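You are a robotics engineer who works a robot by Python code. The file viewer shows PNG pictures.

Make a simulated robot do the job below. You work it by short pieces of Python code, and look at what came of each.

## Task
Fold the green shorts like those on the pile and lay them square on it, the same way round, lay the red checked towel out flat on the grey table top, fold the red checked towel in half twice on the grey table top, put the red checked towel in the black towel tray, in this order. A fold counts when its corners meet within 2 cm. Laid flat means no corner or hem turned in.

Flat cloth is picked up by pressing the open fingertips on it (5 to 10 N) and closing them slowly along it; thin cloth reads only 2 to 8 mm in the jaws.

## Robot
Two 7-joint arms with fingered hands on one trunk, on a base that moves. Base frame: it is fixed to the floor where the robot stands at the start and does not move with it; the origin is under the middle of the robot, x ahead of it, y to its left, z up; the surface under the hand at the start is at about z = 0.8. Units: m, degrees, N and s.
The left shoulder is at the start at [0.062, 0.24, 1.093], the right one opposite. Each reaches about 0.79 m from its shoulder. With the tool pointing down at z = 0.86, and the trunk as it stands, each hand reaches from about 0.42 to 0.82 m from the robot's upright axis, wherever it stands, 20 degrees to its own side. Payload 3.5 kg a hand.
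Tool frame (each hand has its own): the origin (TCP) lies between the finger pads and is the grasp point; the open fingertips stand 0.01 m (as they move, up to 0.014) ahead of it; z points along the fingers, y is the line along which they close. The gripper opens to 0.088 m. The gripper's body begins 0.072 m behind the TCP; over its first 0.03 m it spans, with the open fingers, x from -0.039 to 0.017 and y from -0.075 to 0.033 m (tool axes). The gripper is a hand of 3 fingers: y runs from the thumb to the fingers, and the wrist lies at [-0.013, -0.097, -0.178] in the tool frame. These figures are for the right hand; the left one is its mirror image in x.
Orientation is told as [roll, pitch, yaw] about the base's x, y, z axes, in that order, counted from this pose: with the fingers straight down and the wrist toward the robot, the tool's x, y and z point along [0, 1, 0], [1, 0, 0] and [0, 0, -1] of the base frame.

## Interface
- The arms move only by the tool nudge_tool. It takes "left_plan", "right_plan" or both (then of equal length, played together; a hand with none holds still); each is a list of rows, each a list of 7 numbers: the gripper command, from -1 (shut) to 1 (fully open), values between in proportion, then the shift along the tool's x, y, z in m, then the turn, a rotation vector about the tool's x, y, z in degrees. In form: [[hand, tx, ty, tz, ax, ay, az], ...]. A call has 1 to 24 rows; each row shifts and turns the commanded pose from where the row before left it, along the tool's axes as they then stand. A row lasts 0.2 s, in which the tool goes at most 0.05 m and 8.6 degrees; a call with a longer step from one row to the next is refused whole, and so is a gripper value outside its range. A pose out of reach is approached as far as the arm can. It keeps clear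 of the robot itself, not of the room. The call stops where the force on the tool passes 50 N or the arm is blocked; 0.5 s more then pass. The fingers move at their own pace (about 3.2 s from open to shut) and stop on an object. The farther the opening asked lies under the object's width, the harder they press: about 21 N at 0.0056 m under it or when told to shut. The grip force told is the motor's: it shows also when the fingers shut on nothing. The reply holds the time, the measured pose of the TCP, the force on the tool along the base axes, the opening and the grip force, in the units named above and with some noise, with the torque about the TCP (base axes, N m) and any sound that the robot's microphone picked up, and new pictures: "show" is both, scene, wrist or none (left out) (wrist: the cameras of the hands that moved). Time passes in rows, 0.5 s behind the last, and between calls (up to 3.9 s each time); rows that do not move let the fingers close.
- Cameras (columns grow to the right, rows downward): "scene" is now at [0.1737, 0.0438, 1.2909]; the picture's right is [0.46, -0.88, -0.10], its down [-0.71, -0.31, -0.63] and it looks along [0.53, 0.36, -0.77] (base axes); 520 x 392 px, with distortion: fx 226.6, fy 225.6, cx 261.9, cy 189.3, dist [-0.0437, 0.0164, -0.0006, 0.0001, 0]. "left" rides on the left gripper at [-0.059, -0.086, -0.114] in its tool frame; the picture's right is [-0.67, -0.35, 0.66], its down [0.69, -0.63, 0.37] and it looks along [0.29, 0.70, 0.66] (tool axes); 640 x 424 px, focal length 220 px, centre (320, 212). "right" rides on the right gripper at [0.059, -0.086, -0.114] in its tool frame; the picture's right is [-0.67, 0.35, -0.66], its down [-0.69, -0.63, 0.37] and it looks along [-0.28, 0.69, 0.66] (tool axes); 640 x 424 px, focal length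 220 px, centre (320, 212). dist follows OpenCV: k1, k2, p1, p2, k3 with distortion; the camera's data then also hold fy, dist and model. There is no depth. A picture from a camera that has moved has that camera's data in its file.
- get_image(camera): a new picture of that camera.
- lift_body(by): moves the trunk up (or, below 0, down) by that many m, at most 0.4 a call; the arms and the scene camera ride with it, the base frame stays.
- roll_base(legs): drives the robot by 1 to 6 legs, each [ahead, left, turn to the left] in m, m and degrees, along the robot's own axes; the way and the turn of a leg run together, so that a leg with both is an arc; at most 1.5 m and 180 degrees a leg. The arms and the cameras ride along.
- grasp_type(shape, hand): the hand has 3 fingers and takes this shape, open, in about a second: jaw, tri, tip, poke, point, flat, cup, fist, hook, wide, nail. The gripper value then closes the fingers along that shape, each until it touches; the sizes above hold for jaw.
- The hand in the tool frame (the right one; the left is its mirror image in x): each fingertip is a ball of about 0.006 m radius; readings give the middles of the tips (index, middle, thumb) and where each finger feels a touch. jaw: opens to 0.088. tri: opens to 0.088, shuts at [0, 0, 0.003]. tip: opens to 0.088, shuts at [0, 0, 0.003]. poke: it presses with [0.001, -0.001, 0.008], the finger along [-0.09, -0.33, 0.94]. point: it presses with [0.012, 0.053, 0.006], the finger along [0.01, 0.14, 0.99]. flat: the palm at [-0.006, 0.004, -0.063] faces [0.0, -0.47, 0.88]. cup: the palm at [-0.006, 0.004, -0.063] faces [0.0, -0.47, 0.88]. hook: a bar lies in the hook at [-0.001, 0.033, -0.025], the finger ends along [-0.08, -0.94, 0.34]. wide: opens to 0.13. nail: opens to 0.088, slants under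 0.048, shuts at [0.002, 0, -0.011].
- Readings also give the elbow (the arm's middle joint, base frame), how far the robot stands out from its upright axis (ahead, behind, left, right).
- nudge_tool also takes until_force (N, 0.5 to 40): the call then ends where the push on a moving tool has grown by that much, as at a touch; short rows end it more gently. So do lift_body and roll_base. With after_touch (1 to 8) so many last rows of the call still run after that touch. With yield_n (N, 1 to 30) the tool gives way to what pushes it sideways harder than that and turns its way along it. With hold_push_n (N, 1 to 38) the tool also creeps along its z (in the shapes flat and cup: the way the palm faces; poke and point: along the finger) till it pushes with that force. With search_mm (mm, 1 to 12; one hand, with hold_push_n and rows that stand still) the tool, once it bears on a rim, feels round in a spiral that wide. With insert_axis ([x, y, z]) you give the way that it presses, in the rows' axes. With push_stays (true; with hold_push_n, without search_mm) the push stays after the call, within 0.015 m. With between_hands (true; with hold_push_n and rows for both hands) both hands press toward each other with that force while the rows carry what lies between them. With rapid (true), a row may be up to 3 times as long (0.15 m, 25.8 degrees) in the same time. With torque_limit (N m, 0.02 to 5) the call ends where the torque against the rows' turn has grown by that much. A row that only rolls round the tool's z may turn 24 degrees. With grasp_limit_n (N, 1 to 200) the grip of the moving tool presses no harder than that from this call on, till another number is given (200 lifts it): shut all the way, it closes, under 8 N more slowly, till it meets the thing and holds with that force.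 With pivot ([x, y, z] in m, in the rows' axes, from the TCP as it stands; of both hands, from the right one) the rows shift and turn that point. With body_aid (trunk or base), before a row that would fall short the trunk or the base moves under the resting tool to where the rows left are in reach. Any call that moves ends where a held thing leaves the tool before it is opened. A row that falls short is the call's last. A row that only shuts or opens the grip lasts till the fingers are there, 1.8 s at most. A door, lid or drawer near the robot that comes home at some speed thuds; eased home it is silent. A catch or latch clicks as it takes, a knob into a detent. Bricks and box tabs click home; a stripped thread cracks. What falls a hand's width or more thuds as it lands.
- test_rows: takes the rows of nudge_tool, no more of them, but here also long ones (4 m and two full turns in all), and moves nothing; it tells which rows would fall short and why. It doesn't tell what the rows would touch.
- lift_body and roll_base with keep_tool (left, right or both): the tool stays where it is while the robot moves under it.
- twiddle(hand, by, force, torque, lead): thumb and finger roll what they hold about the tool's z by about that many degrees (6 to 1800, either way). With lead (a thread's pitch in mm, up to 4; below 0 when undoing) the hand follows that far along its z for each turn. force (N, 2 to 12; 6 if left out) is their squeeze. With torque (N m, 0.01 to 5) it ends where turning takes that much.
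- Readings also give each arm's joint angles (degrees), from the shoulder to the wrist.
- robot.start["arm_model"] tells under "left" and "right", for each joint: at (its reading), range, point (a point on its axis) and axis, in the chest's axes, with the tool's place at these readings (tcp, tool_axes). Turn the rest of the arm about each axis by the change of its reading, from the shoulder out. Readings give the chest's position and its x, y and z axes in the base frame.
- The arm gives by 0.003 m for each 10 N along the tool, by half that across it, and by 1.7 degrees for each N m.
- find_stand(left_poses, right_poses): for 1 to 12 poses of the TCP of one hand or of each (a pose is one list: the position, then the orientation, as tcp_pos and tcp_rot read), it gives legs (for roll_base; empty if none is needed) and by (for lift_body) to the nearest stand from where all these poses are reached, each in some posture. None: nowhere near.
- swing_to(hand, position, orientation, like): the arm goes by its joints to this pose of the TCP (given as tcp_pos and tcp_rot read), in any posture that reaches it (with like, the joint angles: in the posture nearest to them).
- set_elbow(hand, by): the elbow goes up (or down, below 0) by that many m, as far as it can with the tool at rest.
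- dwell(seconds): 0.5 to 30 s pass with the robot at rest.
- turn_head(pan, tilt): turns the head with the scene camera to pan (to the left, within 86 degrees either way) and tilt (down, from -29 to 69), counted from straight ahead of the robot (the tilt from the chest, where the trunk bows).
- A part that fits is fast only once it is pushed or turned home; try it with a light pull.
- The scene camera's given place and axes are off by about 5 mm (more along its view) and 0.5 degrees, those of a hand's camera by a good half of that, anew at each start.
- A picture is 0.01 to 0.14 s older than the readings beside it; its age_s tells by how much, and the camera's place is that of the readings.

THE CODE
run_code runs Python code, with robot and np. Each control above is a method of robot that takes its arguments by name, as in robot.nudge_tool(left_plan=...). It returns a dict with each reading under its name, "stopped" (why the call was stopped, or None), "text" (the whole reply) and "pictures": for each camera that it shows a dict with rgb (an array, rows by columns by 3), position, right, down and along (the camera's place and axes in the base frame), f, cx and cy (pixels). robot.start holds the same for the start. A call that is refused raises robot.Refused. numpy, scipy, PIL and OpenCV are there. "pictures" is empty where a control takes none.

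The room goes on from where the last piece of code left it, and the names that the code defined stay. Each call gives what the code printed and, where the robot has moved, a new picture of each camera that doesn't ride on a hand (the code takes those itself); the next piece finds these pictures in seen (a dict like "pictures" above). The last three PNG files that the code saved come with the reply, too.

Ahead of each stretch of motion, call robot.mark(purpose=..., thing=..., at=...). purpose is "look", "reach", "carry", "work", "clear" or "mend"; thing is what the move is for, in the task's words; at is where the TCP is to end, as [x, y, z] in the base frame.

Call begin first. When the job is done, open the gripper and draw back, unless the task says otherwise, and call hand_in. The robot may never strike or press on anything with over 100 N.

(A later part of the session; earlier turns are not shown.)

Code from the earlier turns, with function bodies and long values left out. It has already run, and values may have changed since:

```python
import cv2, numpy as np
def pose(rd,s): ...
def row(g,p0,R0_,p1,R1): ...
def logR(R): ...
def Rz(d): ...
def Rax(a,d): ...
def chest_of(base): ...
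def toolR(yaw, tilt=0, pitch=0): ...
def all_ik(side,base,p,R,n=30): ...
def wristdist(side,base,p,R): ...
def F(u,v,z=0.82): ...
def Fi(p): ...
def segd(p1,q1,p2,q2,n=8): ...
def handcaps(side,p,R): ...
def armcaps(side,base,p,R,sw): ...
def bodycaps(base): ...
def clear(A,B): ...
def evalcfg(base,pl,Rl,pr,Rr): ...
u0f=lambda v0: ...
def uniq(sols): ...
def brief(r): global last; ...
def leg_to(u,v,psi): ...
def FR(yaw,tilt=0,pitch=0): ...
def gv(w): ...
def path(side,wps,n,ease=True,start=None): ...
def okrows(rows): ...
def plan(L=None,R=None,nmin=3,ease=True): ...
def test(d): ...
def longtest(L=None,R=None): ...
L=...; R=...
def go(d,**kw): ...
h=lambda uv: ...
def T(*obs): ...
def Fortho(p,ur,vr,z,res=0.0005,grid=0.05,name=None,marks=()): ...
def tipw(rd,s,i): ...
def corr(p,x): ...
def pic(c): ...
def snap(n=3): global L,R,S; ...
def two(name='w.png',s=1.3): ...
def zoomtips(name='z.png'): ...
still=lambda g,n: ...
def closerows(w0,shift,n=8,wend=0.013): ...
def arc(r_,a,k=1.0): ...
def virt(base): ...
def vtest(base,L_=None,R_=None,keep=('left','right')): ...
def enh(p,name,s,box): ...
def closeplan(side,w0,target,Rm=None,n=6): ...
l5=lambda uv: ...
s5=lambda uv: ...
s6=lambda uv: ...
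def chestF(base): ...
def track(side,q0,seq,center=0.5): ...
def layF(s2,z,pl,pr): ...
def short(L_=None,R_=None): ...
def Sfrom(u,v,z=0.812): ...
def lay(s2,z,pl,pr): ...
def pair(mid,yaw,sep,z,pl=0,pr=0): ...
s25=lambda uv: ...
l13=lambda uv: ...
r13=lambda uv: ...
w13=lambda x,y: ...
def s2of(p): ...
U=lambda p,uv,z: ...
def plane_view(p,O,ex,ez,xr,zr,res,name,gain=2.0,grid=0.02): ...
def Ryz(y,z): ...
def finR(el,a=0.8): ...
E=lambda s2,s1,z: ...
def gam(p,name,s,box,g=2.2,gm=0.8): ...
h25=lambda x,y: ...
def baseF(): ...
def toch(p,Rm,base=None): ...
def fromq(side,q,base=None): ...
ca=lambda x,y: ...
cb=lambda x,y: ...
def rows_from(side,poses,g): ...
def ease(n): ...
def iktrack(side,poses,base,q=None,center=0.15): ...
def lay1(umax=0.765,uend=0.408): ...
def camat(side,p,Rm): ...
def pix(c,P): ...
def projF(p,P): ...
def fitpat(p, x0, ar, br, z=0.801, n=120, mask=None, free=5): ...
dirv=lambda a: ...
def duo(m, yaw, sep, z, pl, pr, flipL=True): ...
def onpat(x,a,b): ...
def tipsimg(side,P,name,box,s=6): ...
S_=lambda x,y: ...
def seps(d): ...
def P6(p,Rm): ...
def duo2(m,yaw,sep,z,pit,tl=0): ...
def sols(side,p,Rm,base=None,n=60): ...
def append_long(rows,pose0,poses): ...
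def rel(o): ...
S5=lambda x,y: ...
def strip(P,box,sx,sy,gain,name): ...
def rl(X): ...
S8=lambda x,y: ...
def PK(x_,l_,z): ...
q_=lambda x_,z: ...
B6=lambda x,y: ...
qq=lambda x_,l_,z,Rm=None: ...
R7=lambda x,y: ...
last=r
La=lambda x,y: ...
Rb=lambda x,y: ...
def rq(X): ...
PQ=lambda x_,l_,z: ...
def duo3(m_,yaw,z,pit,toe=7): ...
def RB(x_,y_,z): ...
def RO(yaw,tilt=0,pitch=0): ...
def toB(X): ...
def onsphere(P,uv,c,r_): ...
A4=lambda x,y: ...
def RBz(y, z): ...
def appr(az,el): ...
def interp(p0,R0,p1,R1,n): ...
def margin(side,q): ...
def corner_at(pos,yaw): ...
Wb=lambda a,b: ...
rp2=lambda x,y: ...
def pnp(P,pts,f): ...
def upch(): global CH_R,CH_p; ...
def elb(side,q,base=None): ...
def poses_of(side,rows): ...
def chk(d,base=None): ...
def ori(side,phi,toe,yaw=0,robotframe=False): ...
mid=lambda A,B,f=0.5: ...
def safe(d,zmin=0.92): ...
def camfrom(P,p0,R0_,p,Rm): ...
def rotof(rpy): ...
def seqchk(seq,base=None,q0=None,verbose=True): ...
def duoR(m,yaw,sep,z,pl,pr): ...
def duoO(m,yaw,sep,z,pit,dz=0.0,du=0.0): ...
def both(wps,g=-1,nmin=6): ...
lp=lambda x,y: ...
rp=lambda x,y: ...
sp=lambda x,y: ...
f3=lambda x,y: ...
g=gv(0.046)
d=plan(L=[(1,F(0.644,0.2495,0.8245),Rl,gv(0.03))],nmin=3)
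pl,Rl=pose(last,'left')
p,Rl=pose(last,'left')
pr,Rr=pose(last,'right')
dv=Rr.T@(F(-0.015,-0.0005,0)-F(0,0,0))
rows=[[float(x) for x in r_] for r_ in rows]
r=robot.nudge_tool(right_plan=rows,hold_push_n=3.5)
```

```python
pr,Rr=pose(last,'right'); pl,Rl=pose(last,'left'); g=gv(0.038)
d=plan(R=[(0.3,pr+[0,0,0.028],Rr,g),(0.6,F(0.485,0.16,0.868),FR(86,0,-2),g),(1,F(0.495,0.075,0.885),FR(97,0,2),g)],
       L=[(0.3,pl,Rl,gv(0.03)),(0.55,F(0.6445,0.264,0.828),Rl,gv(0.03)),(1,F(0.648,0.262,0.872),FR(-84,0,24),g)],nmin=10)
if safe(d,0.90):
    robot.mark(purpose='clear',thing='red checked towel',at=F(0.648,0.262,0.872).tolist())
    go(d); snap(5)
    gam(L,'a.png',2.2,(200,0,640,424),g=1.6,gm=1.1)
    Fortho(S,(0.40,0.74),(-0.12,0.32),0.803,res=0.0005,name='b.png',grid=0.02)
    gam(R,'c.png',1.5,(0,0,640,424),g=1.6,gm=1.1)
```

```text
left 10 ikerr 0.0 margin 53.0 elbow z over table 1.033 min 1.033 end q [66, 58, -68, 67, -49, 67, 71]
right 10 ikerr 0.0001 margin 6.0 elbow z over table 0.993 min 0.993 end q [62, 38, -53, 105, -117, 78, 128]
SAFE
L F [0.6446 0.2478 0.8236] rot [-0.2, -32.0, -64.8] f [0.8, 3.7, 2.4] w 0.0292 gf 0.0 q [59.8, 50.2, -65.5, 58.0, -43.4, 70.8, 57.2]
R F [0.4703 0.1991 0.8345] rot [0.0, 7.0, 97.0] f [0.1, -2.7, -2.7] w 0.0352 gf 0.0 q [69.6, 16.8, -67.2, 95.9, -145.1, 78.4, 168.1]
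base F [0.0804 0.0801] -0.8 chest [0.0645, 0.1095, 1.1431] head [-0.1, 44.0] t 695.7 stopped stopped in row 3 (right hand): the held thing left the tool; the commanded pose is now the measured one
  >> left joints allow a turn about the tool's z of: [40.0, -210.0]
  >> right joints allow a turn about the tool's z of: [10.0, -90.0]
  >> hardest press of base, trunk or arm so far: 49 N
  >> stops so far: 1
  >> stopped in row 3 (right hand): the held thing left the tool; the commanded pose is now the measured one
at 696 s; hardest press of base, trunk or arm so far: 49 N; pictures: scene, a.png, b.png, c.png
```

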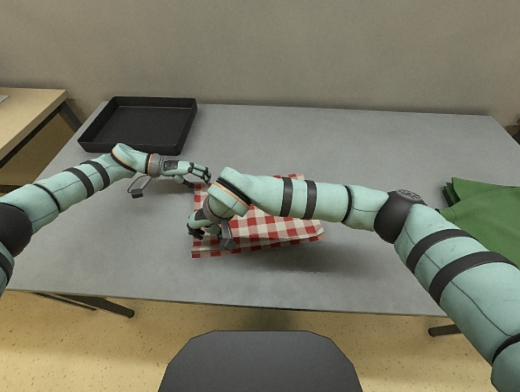

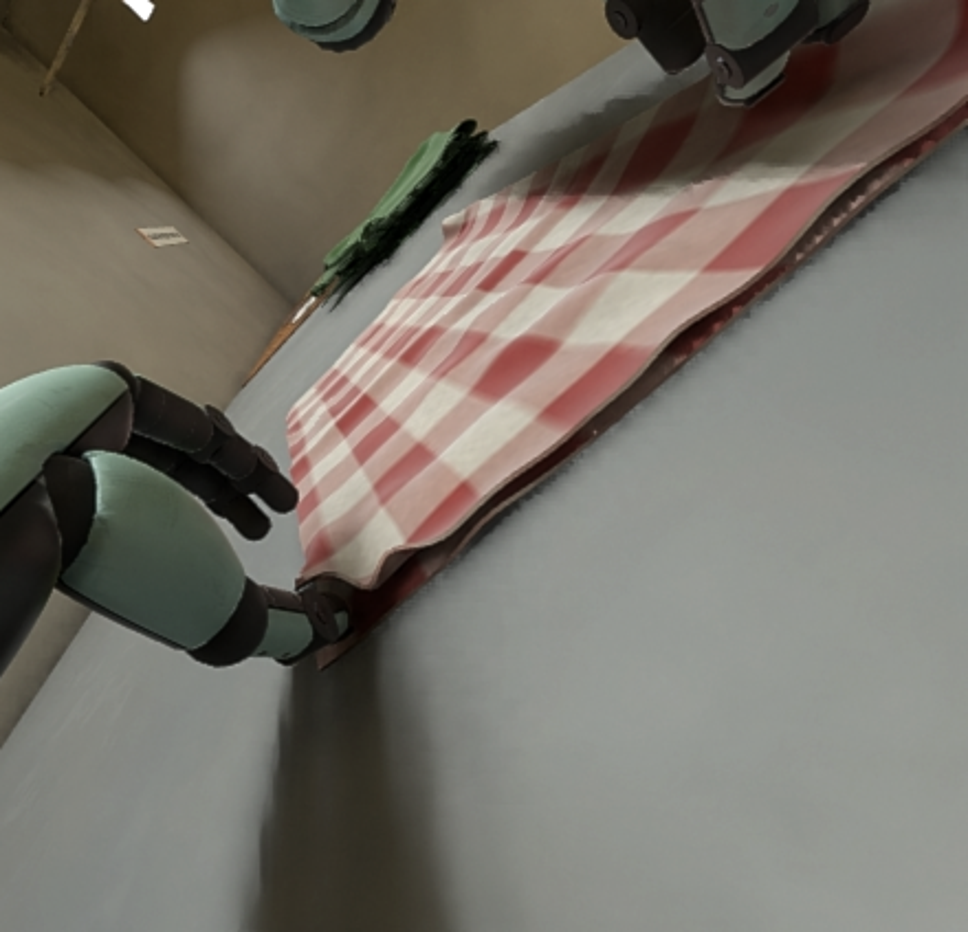

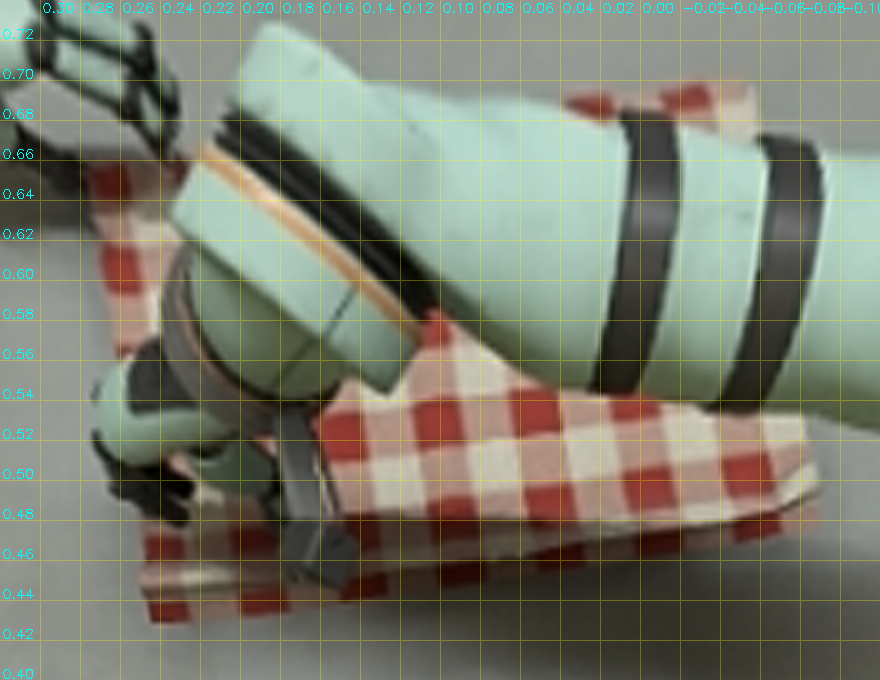

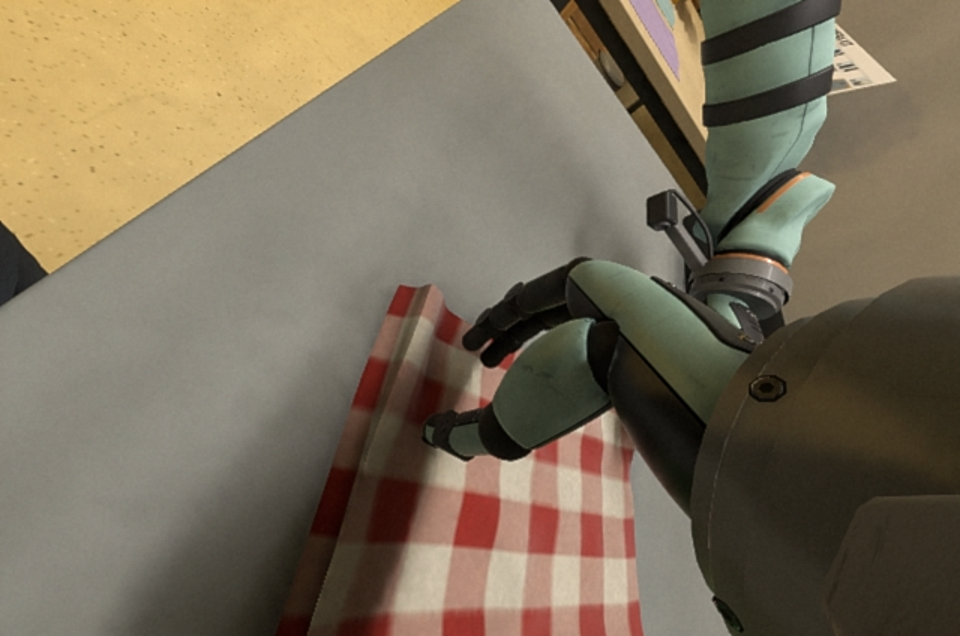

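```python
pr,Rr=pose(last,'right'); pl,Rl=pose(last,'left'); g=gv(0.038)
d=plan(R=[(0.45,F(0.483,0.16,0.868),FR(86,0,-2),g),(1,F(0.495,0.075,0.885),FR(97,0,2),g)],
       L=[(0.4,F(0.6445,0.266,0.827),Rl,gv(0.03)),(1,F(0.648,0.262,0.872),FR(-84,0,24),g)],nmin=8)
if safe(d,0.90):
    go(d); snap(5)
    gam(L,'a.png',2.2,(200,0,640,424),g=1.6,gm=1.1)
    Fortho(S,(0.40,0.74),(-0.12,0.32),0.803,res=0.0005,name='b.png',grid=0.02)
    gam(R,'c.png',1.5,(0,0,640,424),g=1.6,gm=1.1)
```

```text
left 8 ikerr 0.0 margin 53.0 elbow z over table 1.036 min 1.036 end q [66, 58, -68, 67, -49, 67, 70]
right 8 ikerr 0.0001 margin 8.0 elbow z over table 1.005 min 1.005 end q [63, 39, -54, 105, -116, 77, 129]
SAFE
L F [0.6478 0.2623 0.8701] rot [-0.3, -24.0, -64.1] f [-0.6, 2.3, -2.8] w 0.0372 gf 0.0 q [66.3, 58.2, -69.0, 68.3, -47.6, 65.6, 70.9]
R F [0.4948 0.0747 0.885 ] rot [-0.2, -1.9, 116.8] f [0.3, 0.4, -1.0] w 0.0354 gf 0.1 q [63.4, 40.3, -55.4, 106.6, -115.3, 75.3, 130.1]
base F [0.0804 0.0801] -0.8 chest [0.0651, 0.1093, 1.1431] head [-0.1, 44.0] t 697.9 stopped None
  >> left joints allow a turn about the tool's z of: [360.0, -200.0]
  >> right joints allow a turn about the tool's z of: [40.0, -360.0]
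  >> hardest press of base, trunk or arm so far: 49 N
  >> stops so far: 1
at 698 s; hardest press of base, trunk or arm so far: 49 N; pictures: scene, a.png, b.png, c.png
```

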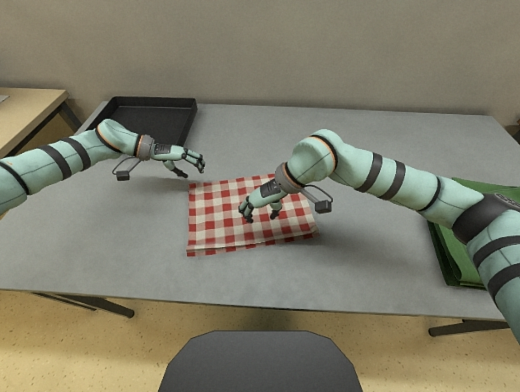

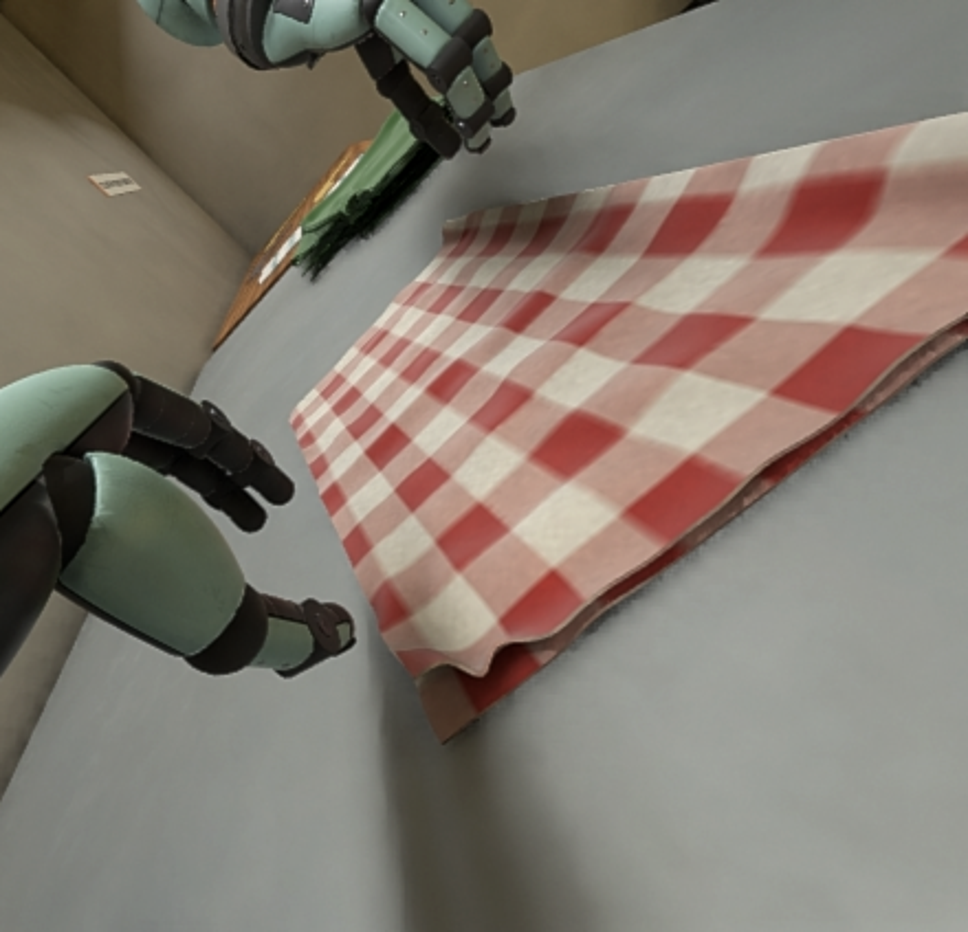

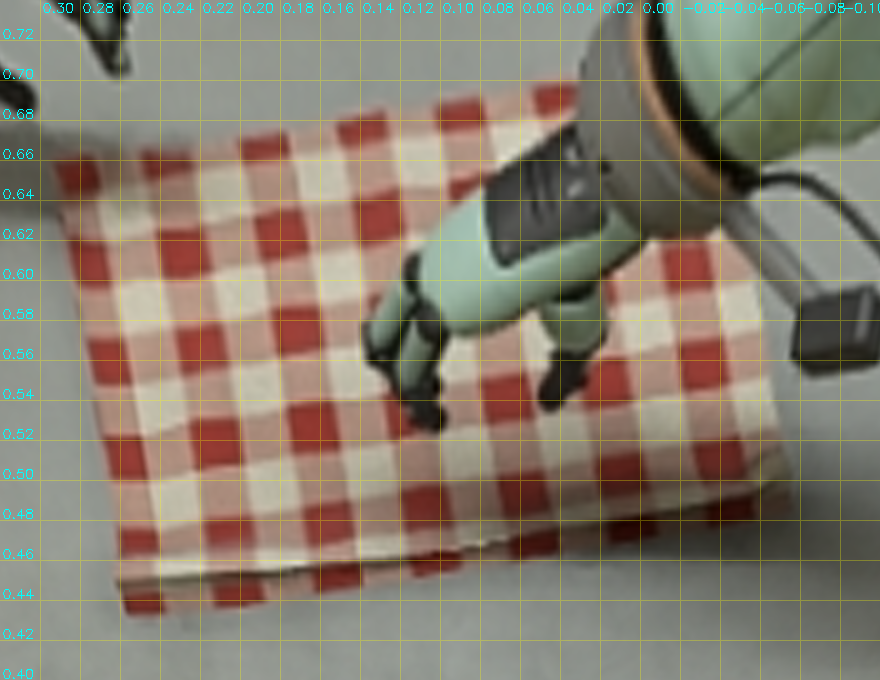

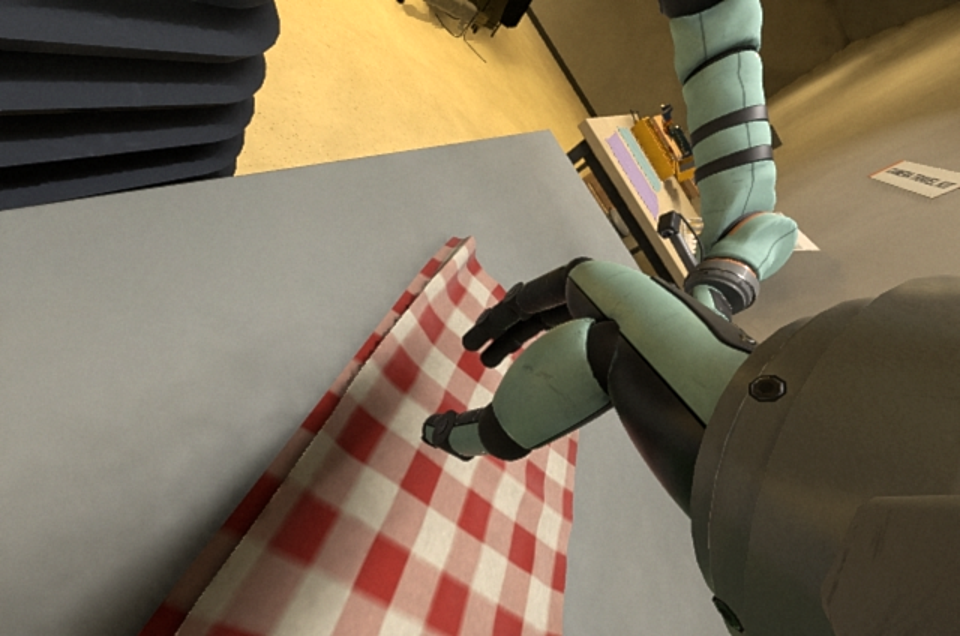

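```python
f22=lambda x,y:(200+x/2.2-0.27,y/2.2-0.27)
print('bottom corner',U(L,f22(446,745),0.80))
gam(L,'a.png',8,(355,265,465,350),g=1.6,gm=1.1)
gam(S,'b.png',16,(180,172,224,208),g=1.7)
x0=np.array([0.455,0.095,188.5,0.0247,-0.0247])
for ar,br in [((-8.5,-2.5),(-6,-2)),((-3.5,-1.8),(-6,6)),((-9,-6),(-5,1))]:
    x,c=fitpat(S,x0,ar,br,z=0.803,free=3); print('S',x.round(4),round(c,3),onpat(x,-9.63,-6.78).round(4),onpat(x,-9.63,6.78).round(4))
x,c=fitpat(L,x,(-9,-2.5),(-6,3),z=0.803,free=3); print('L',x.round(4),round(c,3),onpat(x,-9.63,-6.78).round(4),onpat(x,-9.63,6.78).round(4))
Fortho(L,(0.42,0.74),(-0.08,0.32),0.803,res=0.0005,name='c.png',grid=0.02);
```

```text
bottom corner [0.6528 0.2929 0.8   ]
S [  0.4512   0.0875 189.7611   0.0247  -0.0247] 0.944 [0.6572 0.2929] [ 0.714  -0.0372]
S [  0.4501   0.0889 189.2048   0.0247  -0.0247] 0.931 [0.6581 0.2922] [ 0.7117 -0.0384]
S [  0.4526   0.0847 190.7395   0.0247  -0.0247] 0.913 [0.6551 0.2936] [ 0.7175 -0.0355]
L [  0.451    0.0863 189.5677   0.0247  -0.0247] 0.915 [0.6577 0.291 ] [ 0.7134 -0.0393]
at 698 s; hardest press of base, trunk or arm so far: 49 N; pictures: a.png, b.png, c.png
```

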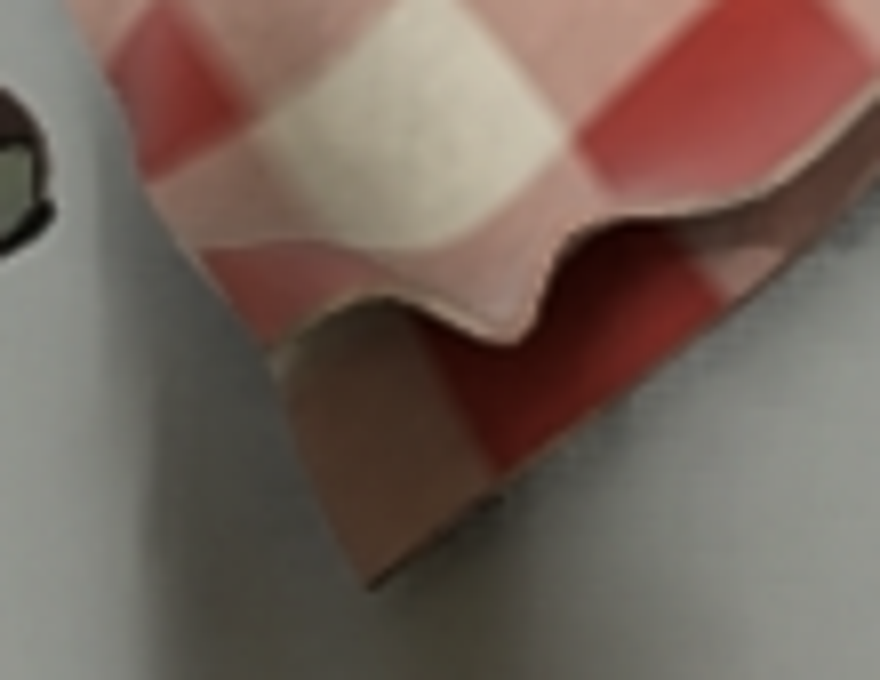

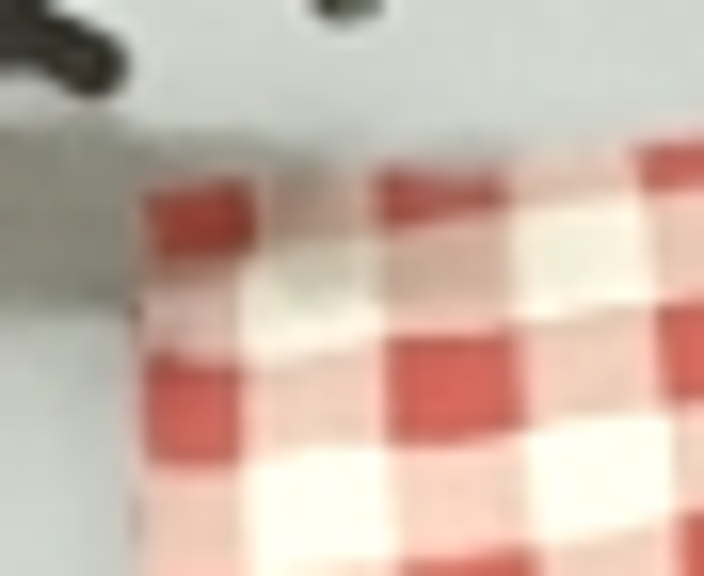

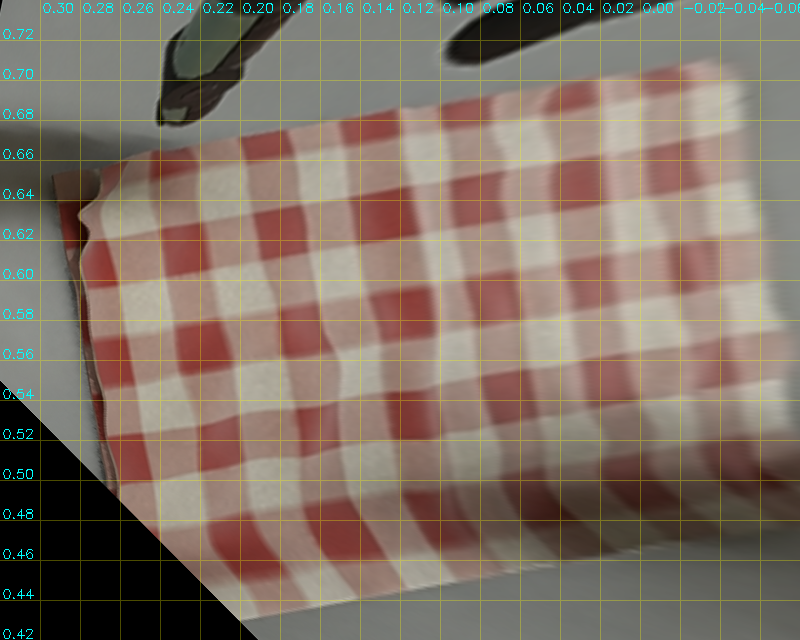

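```python
xt=np.array([0.451,0.087,189.6,0.0247,-0.0247])
print(robot.start['arm_model']['right'])
```

```text
{'at': [143.81, 37.43, -73.96, 114.54, -118.04, 113.8, -108.47], 'range': [[-66.0, 170.0], [-23.0, 147.0], [-147.0, 147.0], [2.0, 144.0], [-164.0, 164.0], [-164.0, 164.0], [-172.0, 172.0]], 'point': [[0.0373, -0.1749, 0.0005], [0.049, -0.2317, 0.0348], [0.0989, -0.2415, 0.1095], [0.2145, -0.2357, 0.288], [0.2054, -0.1402, 0.2924], [0.156, 0.0433, 0.2517], [0.1974, 0.0434, 0.2156]], 'axis': [[-0.0004, -0.9558, 0.2939], [0.8085, -0.1733, -0.5625], [0.5521, -0.1079, 0.8268], [-0.8333, -0.1041, 0.5429], [-0.2542, 0.9443, -0.2092], [-0.1631, 0.2759, -0.9473], [0.7537, 0.0018, -0.6573]], 'slides': [False, False, False, False, False, False, False], 'tcp': [0.2874, 0.0564, 0.0977], 'tool_axes': [[-0.0008, 1.0, 0.0018], [0.9785, 0.0004, 0.2064], [0.2064, 0.0019, -0.9785]]}
at 698 s; hardest press of base, trunk or arm so far: 49 N; pictures: none, as the robot has not moved
```

```python
m0=onpat(xt,-5.2,0.33); y0=xt[2]-180-90; sep=0.165
print(m0,y0)
for pr_end,pl_end in [(10,40),(25,40),(40,40)]:
  seq=[duoR(m0,y0,sep,0.86,2,-2),duoR(m0,y0,sep,0.812,2,-2),duoR(m0,y0,sep,0.90,0,0),duoR(m0,y0,sep,0.98,0,0),
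     duoR((0.59,0.10),-55,sep,0.985,0,0),duoR((0.60,0.10),-30,sep,0.985,0,0),duoR((0.61,0.10),-4,sep,0.975,5,0),
     duoR((0.55,0.105),-4,sep,0.92,20,pr_end*0.4),duoR((0.47,0.11),-4,sep,0.86,35,pr_end*0.8),duoR((0.39,0.115),-4,sep,0.827,pl_end,pr_end)]
  print(pr_end); seqchk(seq)
```

```text
[0.579  0.1004] -80.4
10
left
   [88, 40, -89, 68, -67, 48, 115] e0.000 m57 el1.09
   [82, 36, -88, 63, -68, 47, 111] e0.000 m57 el1.09
   [92, 41, -88, 71, -70, 53, 119] e0.000 m53 el1.10
   [99, 45, -87, 73, -70, 60, 121] e0.000 m51 el1.16
   [106, 54, -97, 89, -82, 43, 166] e0.000 m6 el1.20
   [144, 35, -146, 103, 21, 2, 134] e0.080 m1 el1.26
   [123, 54, -118, 115, 72, -59, 118] e0.065 m1 el1.30
   [91, 58, -98, 134, 47, -98, 141] e0.000 m10 el1.17
   [48, 50, -86, 139, 9, -119, 135] e0.000 m4 el0.99
   [21, 47, -84, 138, -26, -110, 123] e0.000 m4 el0.92
right
   [65, 37, -60, 101, -112, 71, 126] e0.000 m38 el1.02
   [63, 36, -65, 97, -111, 65, 124] e0.000 m44 el1.01
   [73, 40, -63, 103, -108, 71, 131] e0.000 m41 el1.02
   [82, 43, -60, 105, -101, 76, 133] e0.000 m39 el1.07
   [88, 43, -67, 90, -86, 91, 89] e0.000 m41 el1.12
   [98, 37, -80, 69, -83, 112, 45] e0.000 m52 el1.15
   [108, 19, -104, 36, -90, 139, -14] e0.000 m25 el1.18
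   [101, 31, -94, 71, -85, 111, 21] e0.000 m32 el1.18
   [93, 36, -92, 95, -89, 92, 46] e0.000 m49 el1.15
   [89, 35, -93, 111, -97, 81, 66] e0.000 m33 el1.12
25
left
   [88, 40, -89, 68, -67, 48, 115] e0.000 m57 el1.09
   [82, 36, -88, 63, -68, 47, 111] e0.000 m57 el1.09
   [92, 41, -88, 71, -70, 53, 119] e0.000 m53 el1.10
   [99, 45, -87, 73, -70, 60, 121] e0.000 m51 el1.16
   [106, 54, -97, 89, -82, 43, 166] e0.000 m6 el1.20
   [144, 35, -146, 103, 21, 2, 134] e0.080 m1 el1.26
   [123, 54, -118, 115, 72, -59, 118] e0.065 m1 el1.30
   [91, 58, -98, 134, 47, -98, 141] e0.000 m10 el1.17
   [48, 50, -86, 139, 9, -119, 135] e0.000 m4 el0.99
   [21, 47, -84, 138, -26, -110, 123] e0.000 m4 el0.92
right
   [65, 37, -60, 101, -112, 71, 126] e0.000 m38 el1.02
   [63, 36, -65, 97, -111, 65, 124] e0.000 m44 el1.01
   [73, 40, -63, 103, -108, 71, 131] e0.000 m41 el1.02
   [82, 43, -60, 105, -101, 76, 133] e0.000 m39 el1.07
   [88, 43, -67, 90, -86, 91, 89] e0.000 m41 el1.12
   [98, 37, -80, 69, -83, 112, 45] e0.000 m52 el1.15
   [108, 19, -104, 36, -90, 139, -14] e0.000 m25 el1.18
   [101, 34, -93, 78, -87, 104, 29] e0.000 m34 el1.18
   [96, 38, -93, 105, -98, 84, 60] e0.000 m39 el1.16
   [93, 34, -98, 121, -113, 76, 86] e0.000 m23 el1.14
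40
left
   [88, 40, -89, 68, -67, 48, 115] e0.000 m57 el1.09
   [82, 36, -88, 63, -68, 47, 111] e0.000 m57 el1.09
   [92, 41, -88, 71, -70, 53, 119] e0.000 m53 el1.10
   [99, 45, -87, 73, -70, 60, 121] e0.000 m51 el1.16
   [106, 54, -97, 89, -82, 43, 166] e0.000 m6 el1.20
   [144, 35, -146, 103, 21, 2, 134] e0.080 m1 el1.26
   [123, 54, -118, 115, 72, -59, 118] e0.065 m1 el1.30
   [91, 58, -98, 134, 47, -98, 141] e0.000 m10 el1.17
   [48, 50, -86, 139, 9, -119, 135] e0.000 m4 el0.99
   [21, 47, -84, 138, -26, -110, 123] e0.000 m4 el0.92
right
   [65, 37, -60, 101, -112, 71, 126] e0.000 m38 el1.02
   [63, 36, -65, 97, -111, 65, 124] e0.000 m44 el1.01
   [73, 40, -63, 103, -108, 71, 131] e0.000 m41 el1.02
   [82, 43, -60, 105, -101, 76, 133] e0.000 m39 el1.07
   [88, 43, -67, 90, -86, 91, 89] e0.000 m41 el1.12
   [98, 37, -80, 69, -83, 112, 45] e0.000 m52 el1.15
   [108, 19, -104, 36, -90, 139, -14] e0.000 m25 el1.18
   [102, 36, -92, 84, -90, 99, 36] e0.000 m36 el1.19
   [98, 38, -96, 114, -111, 79, 75] e0.000 m30 el1.17
   [98, 29, -104, 128, -133, 79, 105] e0.000 m16 el1.16
at 698 s; hardest press of base, trunk or arm so far: 49 N; pictures: none, as the robot has not moved
```

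```python
for plr,cm in [(25,(0.60,0.10)),(35,(0.60,0.10)),(30,(0.60,0.05)),(20,(0.60,0.02))]:
  c1=(np.array(cm)+m0)/2
  seq=[duoR(m0,y0,sep,0.86,2,-2),duoR(m0,y0,sep,0.812,2,-2),duoR(m0,y0,sep,0.90,5,5),duoR(m0,y0,sep,0.98,plr*0.7,plr*0.7),
     duoR(c1,-55,sep,0.985,plr,plr),duoR(cm,-30,sep,0.985,plr,plr),duoR(cm,-4,sep,0.975,plr,plr),
     duoR((0.545,cm[1]+0.005),-4,sep,0.92,plr+5,plr+3),duoR((0.47,cm[1]+0.01),-4,sep,0.86,40,35),duoR((0.39,cm[1]+0.015),-4,sep,0.827,45,40)]
  print(plr,cm); seqchk(seq)
```

```text
25 (0.6, 0.1)
left
   [88, 40, -89, 68, -67, 48, 115] e0.000 m57 el1.09
   [82, 36, -88, 63, -68, 47, 111] e0.000 m57 el1.09
   [89, 43, -85, 72, -68, 50, 116] e0.000 m56 el1.10
   [87, 51, -76, 78, -60, 50, 112] e0.000 m56 el1.14
   [104, 63, -106, 101, -53, 2, 153] e0.000 m19 el1.15
   [114, 63, -118, 117, 17, -38, 123] e0.000 m21 el1.26
   [96, 59, -93, 128, 48, -92, 133] e0.000 m16 el1.20
   [68, 56, -81, 136, 33, -110, 133] e0.000 m8 el1.08
   [37, 49, -79, 137, -6, -111, 125] e0.000 m5 el0.95
   [15, 46, -81, 135, -37, -102, 121] e0.000 m6 el0.91
right
   [65, 37, -60, 101, -112, 71, 126] e0.000 m38 el1.02
   [63, 36, -65, 97, -111, 65, 124] e0.000 m44 el1.01
   [77, 39, -66, 103, -110, 74, 133] e0.000 m39 el1.02
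   [95, 38, -70, 101, -107, 87, 136] e0.000 m36 el1.10
   [103, 39, -80, 96, -99, 92, 103] e0.000 m42 el1.17
   [106, 40, -86, 88, -93, 96, 67] e0.000 m50 el1.21
   [109, 37, -93, 79, -92, 100, 32] e0.000 m54 el1.22
   [104, 39, -93, 97, -98, 88, 51] e0.000 m47 el1.21
   [100, 37, -98, 116, -114, 78, 79] e0.000 m28 el1.18
   [98, 29, -104, 128, -132, 78, 105] e0.000 m16 el1.16
35 (0.6, 0.1)
left
   [88, 40, -89, 68, -67, 48, 115] e0.000 m57 el1.09
   [82, 36, -88, 63, -68, 47, 111] e0.000 m57 el1.09
   [89, 43, -85, 72, -68, 50, 116] e0.000 m56 el1.10
   [81, 51, -70, 79, -55, 48, 106] e0.000 m57 el1.13
   [86, 66, -87, 103, -43, -1, 134] e0.000 m38 el1.13
   [93, 68, -98, 120, 8, -46, 119] e0.000 m24 el1.19
   [75, 57, -77, 130, 34, -102, 128] e0.000 m14 el1.11
   [51, 51, -71, 135, 12, -107, 122] e0.000 m9 el1.00
   [29, 47, -71, 137, -12, -103, 115] e0.000 m7 el0.93
   [10, 45, -76, 135, -41, -96, 116] e0.000 m7 el0.91
right
   [65, 37, -60, 101, -112, 71, 126] e0.000 m38 el1.02
   [63, 36, -65, 97, -111, 65, 124] e0.000 m44 el1.01
   [77, 39, -66, 103, -110, 74, 133] e0.000 m39 el1.02
   [99, 35, -74, 99, -109, 92, 136] e0.000 m35 el1.10
   [108, 36, -85, 96, -104, 94, 107] e0.000 m41 el1.19
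   [110, 39, -90, 94, -99, 92, 76] e0.000 m48 el1.23
   [110, 40, -94, 89, -98, 91, 44] e0.000 m51 el1.24
   [106, 40, -95, 105, -106, 82, 63] e0.000 m39 el1.22
   [100, 37, -98, 115, -113, 77, 79] e0.000 m29 el1.18
   [99, 29, -104, 128, -132, 78, 105] e0.000 m16 el1.16
30 (0.6, 0.05)
left
   [88, 40, -89, 68, -67, 48, 115] e0.000 m57 el1.09
   [82, 36, -88, 63, -68, 47, 111] e0.000 m57 el1.09
   [89, 43, -85, 72, -68, 50, 116] e0.000 m56 el1.10
   [84, 51, -73, 79, -57, 49, 109] e0.000 m57 el1.14
   [101, 61, -104, 102, -42, -5, 145] e0.000 m27 el1.14
   [105, 58, -106, 117, 20, -50, 122] e0.000 m27 el1.23
   [86, 48, -83, 125, 47, -106, 134] e0.000 m19 el1.14
   [60, 42, -74, 131, 27, -118, 129] e0.000 m13 el1.01
   [36, 37, -76, 133, -6, -113, 119] e0.000 m11 el0.92
   [16, 35, -81, 131, -36, -105, 115] e0.000 m11 el0.88
right
   [65, 37, -60, 101, -112, 71, 126] e0.000 m38 el1.02
   [63, 36, -65, 97, -111, 65, 124] e0.000 m44 el1.01
   [77, 39, -66, 103, -110, 74, 133] e0.000 m39 el1.02
   [97, 36, -72, 100, -108, 90, 136] e0.000 m35 el1.10
   [105, 42, -82, 99, -102, 93, 104] e0.000 m41 el1.18
   [107, 48, -88, 97, -97, 94, 69] e0.000 m45 el1.22
   [108, 47, -93, 90, -96, 96, 35] e0.000 m48 el1.23
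   [102, 49, -94, 106, -104, 85, 54] e0.000 m38 el1.21
   [97, 47, -98, 122, -117, 78, 76] e0.000 m22 el1.18
   [94, 39, -105, 135, -138, 80, 101] e0.000 m9 el1.15
20 (0.6, 0.02)
left
   [88, 40, -89, 68, -67, 48, 115] e0.000 m57 el1.09
   [82, 36, -88, 63, -68, 47, 111] e0.000 m57 el1.09
   [89, 43, -85, 72, -68, 50, 116] e0.000 m56 el1.10
   [90, 50, -78, 78, -62, 51, 114] e0.000 m56 el1.15
   [115, 53, -118, 98, -51, 0, 164] e0.000 m8 el1.16
   [124, 46, -122, 110, 32, -39, 126] e0.000 m14 el1.29
   [106, 44, -98, 118, 62, -92, 138] e0.000 m26 el1.22
   [81, 40, -86, 127, 51, -119, 144] e0.000 m17 el1.10
   [45, 32, -84, 129, 5, -126, 131] e0.000 m14 el0.93
   [23, 29, -86, 127, -30, -114, 119] e0.000 m15 el0.87
right
   [65, 37, -60, 101, -112, 71, 126] e0.000 m38 el1.02
   [63, 36, -65, 97, -111, 65, 124] e0.000 m44 el1.01
   [77, 39, -66, 103, -110, 74, 133] e0.000 m39 el1.02
   [92, 39, -68, 102, -106, 85, 136] e0.000 m36 el1.09
   [98, 47, -77, 99, -96, 92, 98] e0.000 m42 el1.16
   [102, 52, -85, 92, -92, 100, 56] e0.000 m46 el1.20
   [106, 47, -93, 82, -93, 106, 21] e0.000 m54 el1.22
   [100, 51, -92, 100, -97, 93, 39] e0.000 m44 el1.20
   [94, 53, -97, 124, -119, 80, 72] e0.000 m20 el1.17
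   [91, 46, -104, 139, -142, 82, 97] e0.000 m5 el1.15
at 698 s; hardest press of base, trunk or arm so far: 49 N; pictures: none, as the robot has not moved
```

```python
def seq2(plr,cm,pe=(45,40)):
  c1=(np.array(cm)+m0)/2
  return [duoR(m0,y0,sep,0.86,2,-2),duoR(m0,y0,sep,0.812,2,-2),duoR(m0,y0,sep,0.90,5,5),duoR(m0,y0,sep,0.98,plr*0.7,plr*0.7),
     duoR(c1,-55,sep,0.985,plr,plr),duoR(cm,-30,sep,0.985,plr,plr),duoR(cm,-4,sep,0.975,plr,plr),
     duoR((0.545,cm[1]+0.005),-4,sep,0.92,plr+5,plr+3),duoR((0.47,cm[1]+0.01),-4,sep,0.86,pe[0]-5,pe[1]-5),duoR((0.39,cm[1]+0.015),-4,sep,0.827,*pe)]
for plr,cm in [(25,(0.60,0.10)),(32,(0.60,0.10)),(32,(0.61,0.07)),(40,(0.61,0.08))]:
    sq=seq2(plr,cm); print(plr,cm,short([w[0] for w in sq],[w[1] for w in sq]))
```

```text
25 (0.6, 0.1) ['every row is in reach']
32 (0.6, 0.1) ['every row is in reach']
32 (0.61, 0.07) ['every row is in reach']
40 (0.61, 0.08) ['every row is in reach']
at 698 s; hardest press of base, trunk or arm so far: 49 N; pictures: scene
```

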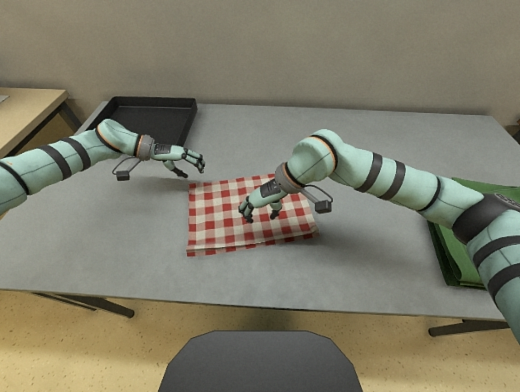

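```python
g=gv(0.038)
A=duoR(m0,y0,sep,0.828,2,-2)
print(Fi(A[0][0]),Fi(A[1][0]))
d=plan(L=[(0.65,A[0][0]+F(-0.002,0.025,0.03),FR(y0-1,0,6),g),(1,*A[0],g)],R=[(0.65,A[1][0]+[0,0,0.03],A[1][1],g),(1,*A[1],g)],nmin=8)
if safe(d,0.90):
    robot.mark(purpose='reach',thing='red checked towel',at=(A[0][0]-[0,0,0.016]).tolist())
    go(d); snap(5)
    tipsimg('left',L,'a.png',(200,120,520,400),3); tipsimg('right',R,'b.png',(160,120,480,400),3)
    Fortho(S,(0.40,0.76),(-0.12,0.32),0.803,res=0.0005,name='c.png',grid=0.02)
    for nm,P,ar,br in (('L',L,(-9.3,-5),(-3,3.5)),('R',R,(-6,-1.8),(-3,3))):
        x,c=fitpat(P,xt,ar,br,z=0.803,free=3); print(nm,x.round(4),round(c,3))
        p,Rm=pose(last,'left' if nm=='L' else 'right'); da=dirv(x[2]); db=np.array([da[1],-da[0]])
        for t in [[0,0,0]]+last[('left' if nm=='L' else 'right')+'_fingertips']:
            X=Fi(p+Rm@np.array(t)); print('   a,b',round((X[:2]-x[:2])@da/x[3],2),round((X[:2]-x[:2])@db/x[4],2),X[2].round(4))
```

```text
[0.6603 0.1141 0.828 ] [0.4977 0.0866 0.828 ]
left 8 ikerr 0.0 margin 58.0 elbow z over table 1.081 min 1.081 end q [84, 37, -89, 65, -66, 47, 112]
right 8 ikerr 0.0 margin 39.0 elbow z over table 1.012 min 1.012 end q [63, 36, -63, 98, -112, 68, 124]
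SAFE
L F [0.6615 0.1131 0.8281] rot [0.3, -2.2, -60.4] f [-0.2, 2.9, -1.2] w 0.0372 gf 0.0 q [85.4, 37.4, -90.7, 66.2, -65.2, 44.8, 113.6]
R F [0.4976 0.087  0.8285] rot [0.3, -2.2, 119.7] f [-0.3, -0.5, -1.3] w 0.0354 gf 0.2 q [60.2, 35.4, -59.2, 98.7, -115.2, 71.5, 122.7]
base F [0.0804 0.0801] -0.8 chest [0.0656, 0.1088, 1.1431] head [-0.1, 44.0] t 700.5 stopped None
  >> left joints allow a turn about the tool's z of: [40.0, -10.0]
  >> right joints allow a turn about the tool's z of: [40.0, -280.0]
  >> hardest press of base, trunk or arm so far: 49 N
  >> stops so far: 1
L [  0.4514   0.0871 189.539    0.0247  -0.0247] 0.915
   a,b -8.56 0.37 0.8281
   a,b -8.32 1.41 0.8254
   a,b -8.95 1.4 0.8253
   a,b -8.56 -0.73 0.8237
R [  0.4505   0.0863 189.6334   0.0247  -0.0247] 0.785
   a,b -1.88 0.29 0.8285
   a,b -1.68 -0.66 0.8264
   a,b -2.25 -0.73 0.826
   a,b -1.9 1.35 0.8246
at 701 s; hardest press of base, trunk or arm so far: 49 N; pictures: scene, a.png, b.png, c.png
```

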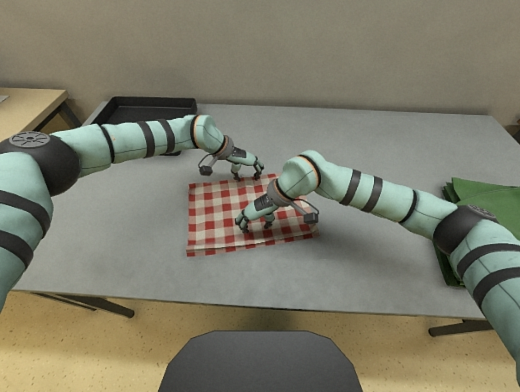

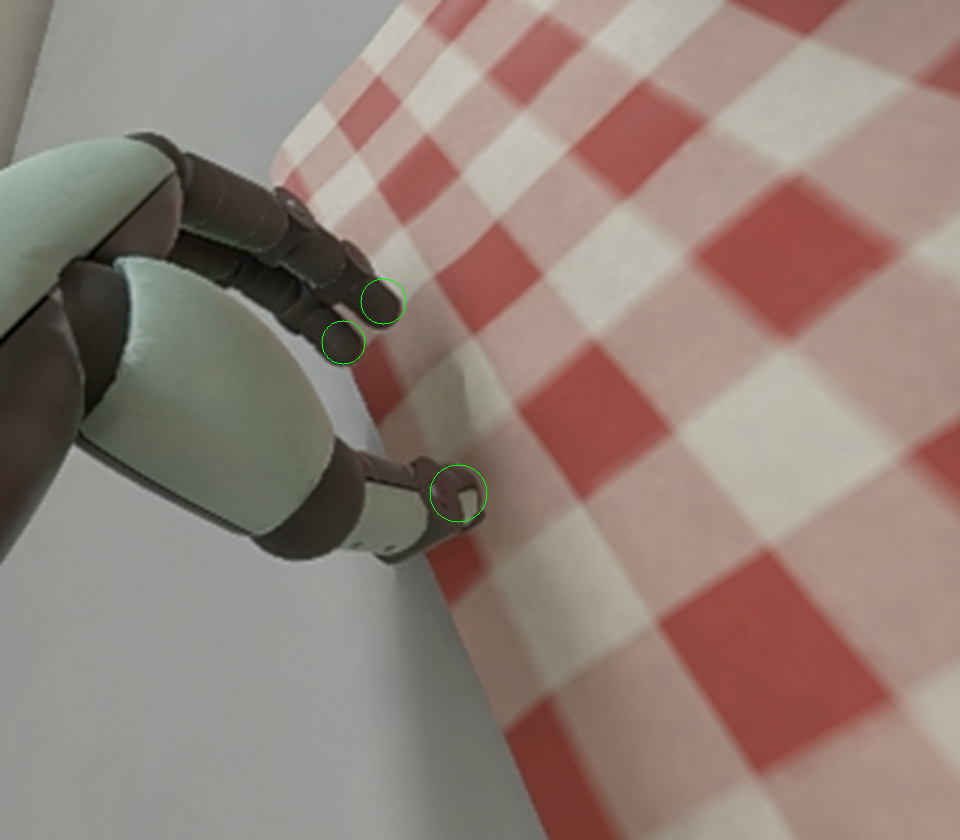

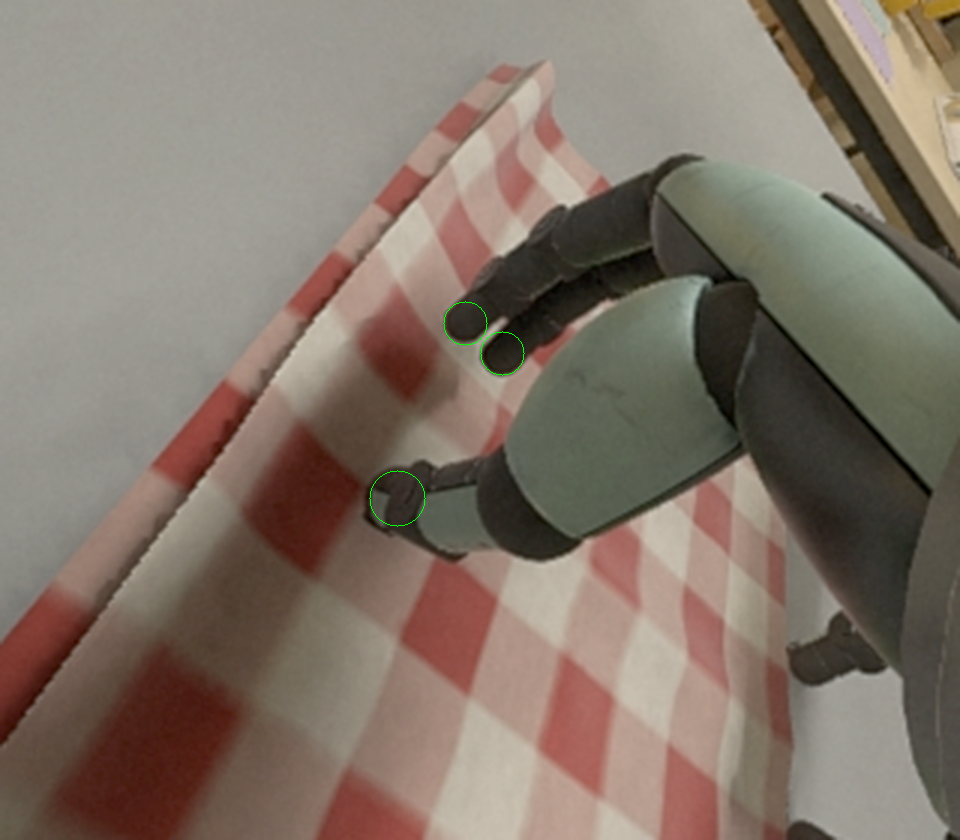

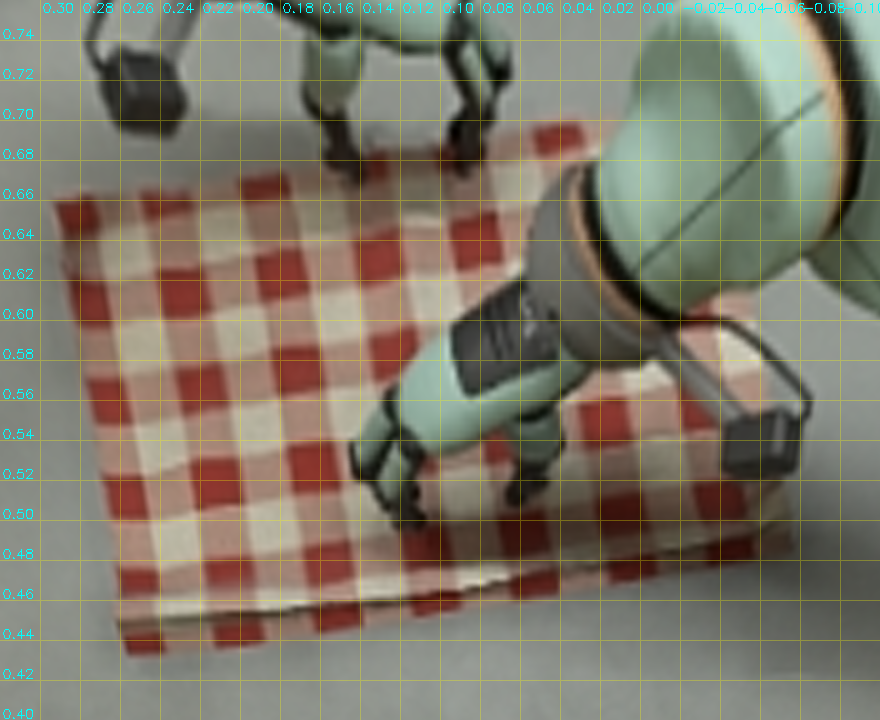

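```python
sep=0.162; m1=m0-dirv(9.6)*0.001
A=duoR(m1,y0,sep,0.8145,2,-2)
d=plan(L=[(1,*A[0],g)],R=[(1,*A[1],g)],nmin=3)
if safe(d,0.90):
    go(d)
    r=robot.nudge_tool(left_plan=still(g,6),right_plan=still(g,6),hold_push_n=8); brief(r)
    print([l for l in last['text'].split('\n') if 'fingertips' in l or 'touch' in l])
```

```text
left 3 ikerr 0.0 margin 57.0 elbow z over table 1.096 min 1.096 end q [83, 36, -90, 64, -66, 45, 112]
right 3 ikerr 0.0 margin 47.0 elbow z over table 1.002 min 1.002 end q [61, 35, -62, 97, -114, 68, 122]
SAFE
L F [0.6579 0.1143 0.8143] rot [0.3, -1.7, -60.4] f [0.6, 3.8, 0.3] w 0.0372 gf 0.0 q [84.4, 36.7, -91.2, 65.8, -65.5, 43.8, 113.7]
R F [0.498  0.0865 0.8145] rot [-0.1, -2.2, 119.2] f [-1.3, 0.3, -0.3] w 0.0354 gf 0.0 q [58.9, 34.9, -59.7, 97.9, -116.1, 69.9, 122.4]
base F [0.0804 0.0801] -0.8 chest [0.0656, 0.1089, 1.1431] head [-0.1, 44.0] t 701.6 stopped None
  >> left joints allow a turn about the tool's z of: [30.0, -10.0]
  >> right joints allow a turn about the tool's z of: [40.0, -270.0]
  >> hardest press of base, trunk or arm so far: 49 N
  >> stops so far: 1
L F [0.6581 0.1141 0.8113] rot [0.0, -1.5, -60.3] f [-0.2, 4.8, 9.4] w 0.0378 gf 0.1 q [83.9, 35.7, -91.0, 63.9, -65.2, 44.8, 112.4]
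R F [0.4979 0.0866 0.8115] rot [-0.3, -1.8, 119.3] f [0.4, -0.2, 8.1] w 0.0382 gf 0.0 q [59.0, 34.6, -60.1, 97.1, -116.3, 69.8, 122.1]
base F [0.0804 0.0801] -0.8 chest [0.0633, 0.1079, 1.1433] head [-0.1, 44.0] t 703.3 stopped None
  >> left_mean force: [0.28, 4.39, 5.87]
  >> right_mean force: [-0.37, -0.19, 6.62]
  >> left joints allow a turn about the tool's z of: [30.0, -10.0]
  >> right joints allow a turn about the tool's z of: [40.0, -270.0]
  >> hardest press of base, trunk or arm so far: 49 N
  >> stops so far: 1
['left_fingertips: [[-0.0061, 0.0255, 0.0036], [0.0096, 0.0252, 0.0038], [0.0009, -0.0274, 0.003]]', 'right_fingertips: [[0.005, 0.0233, 0.003], [-0.0091, 0.0251, 0.0034], [0.0002, -0.0252, 0.0018]]']
at 703 s; hardest press of base, trunk or arm so far: 49 N; pictures: scene
```

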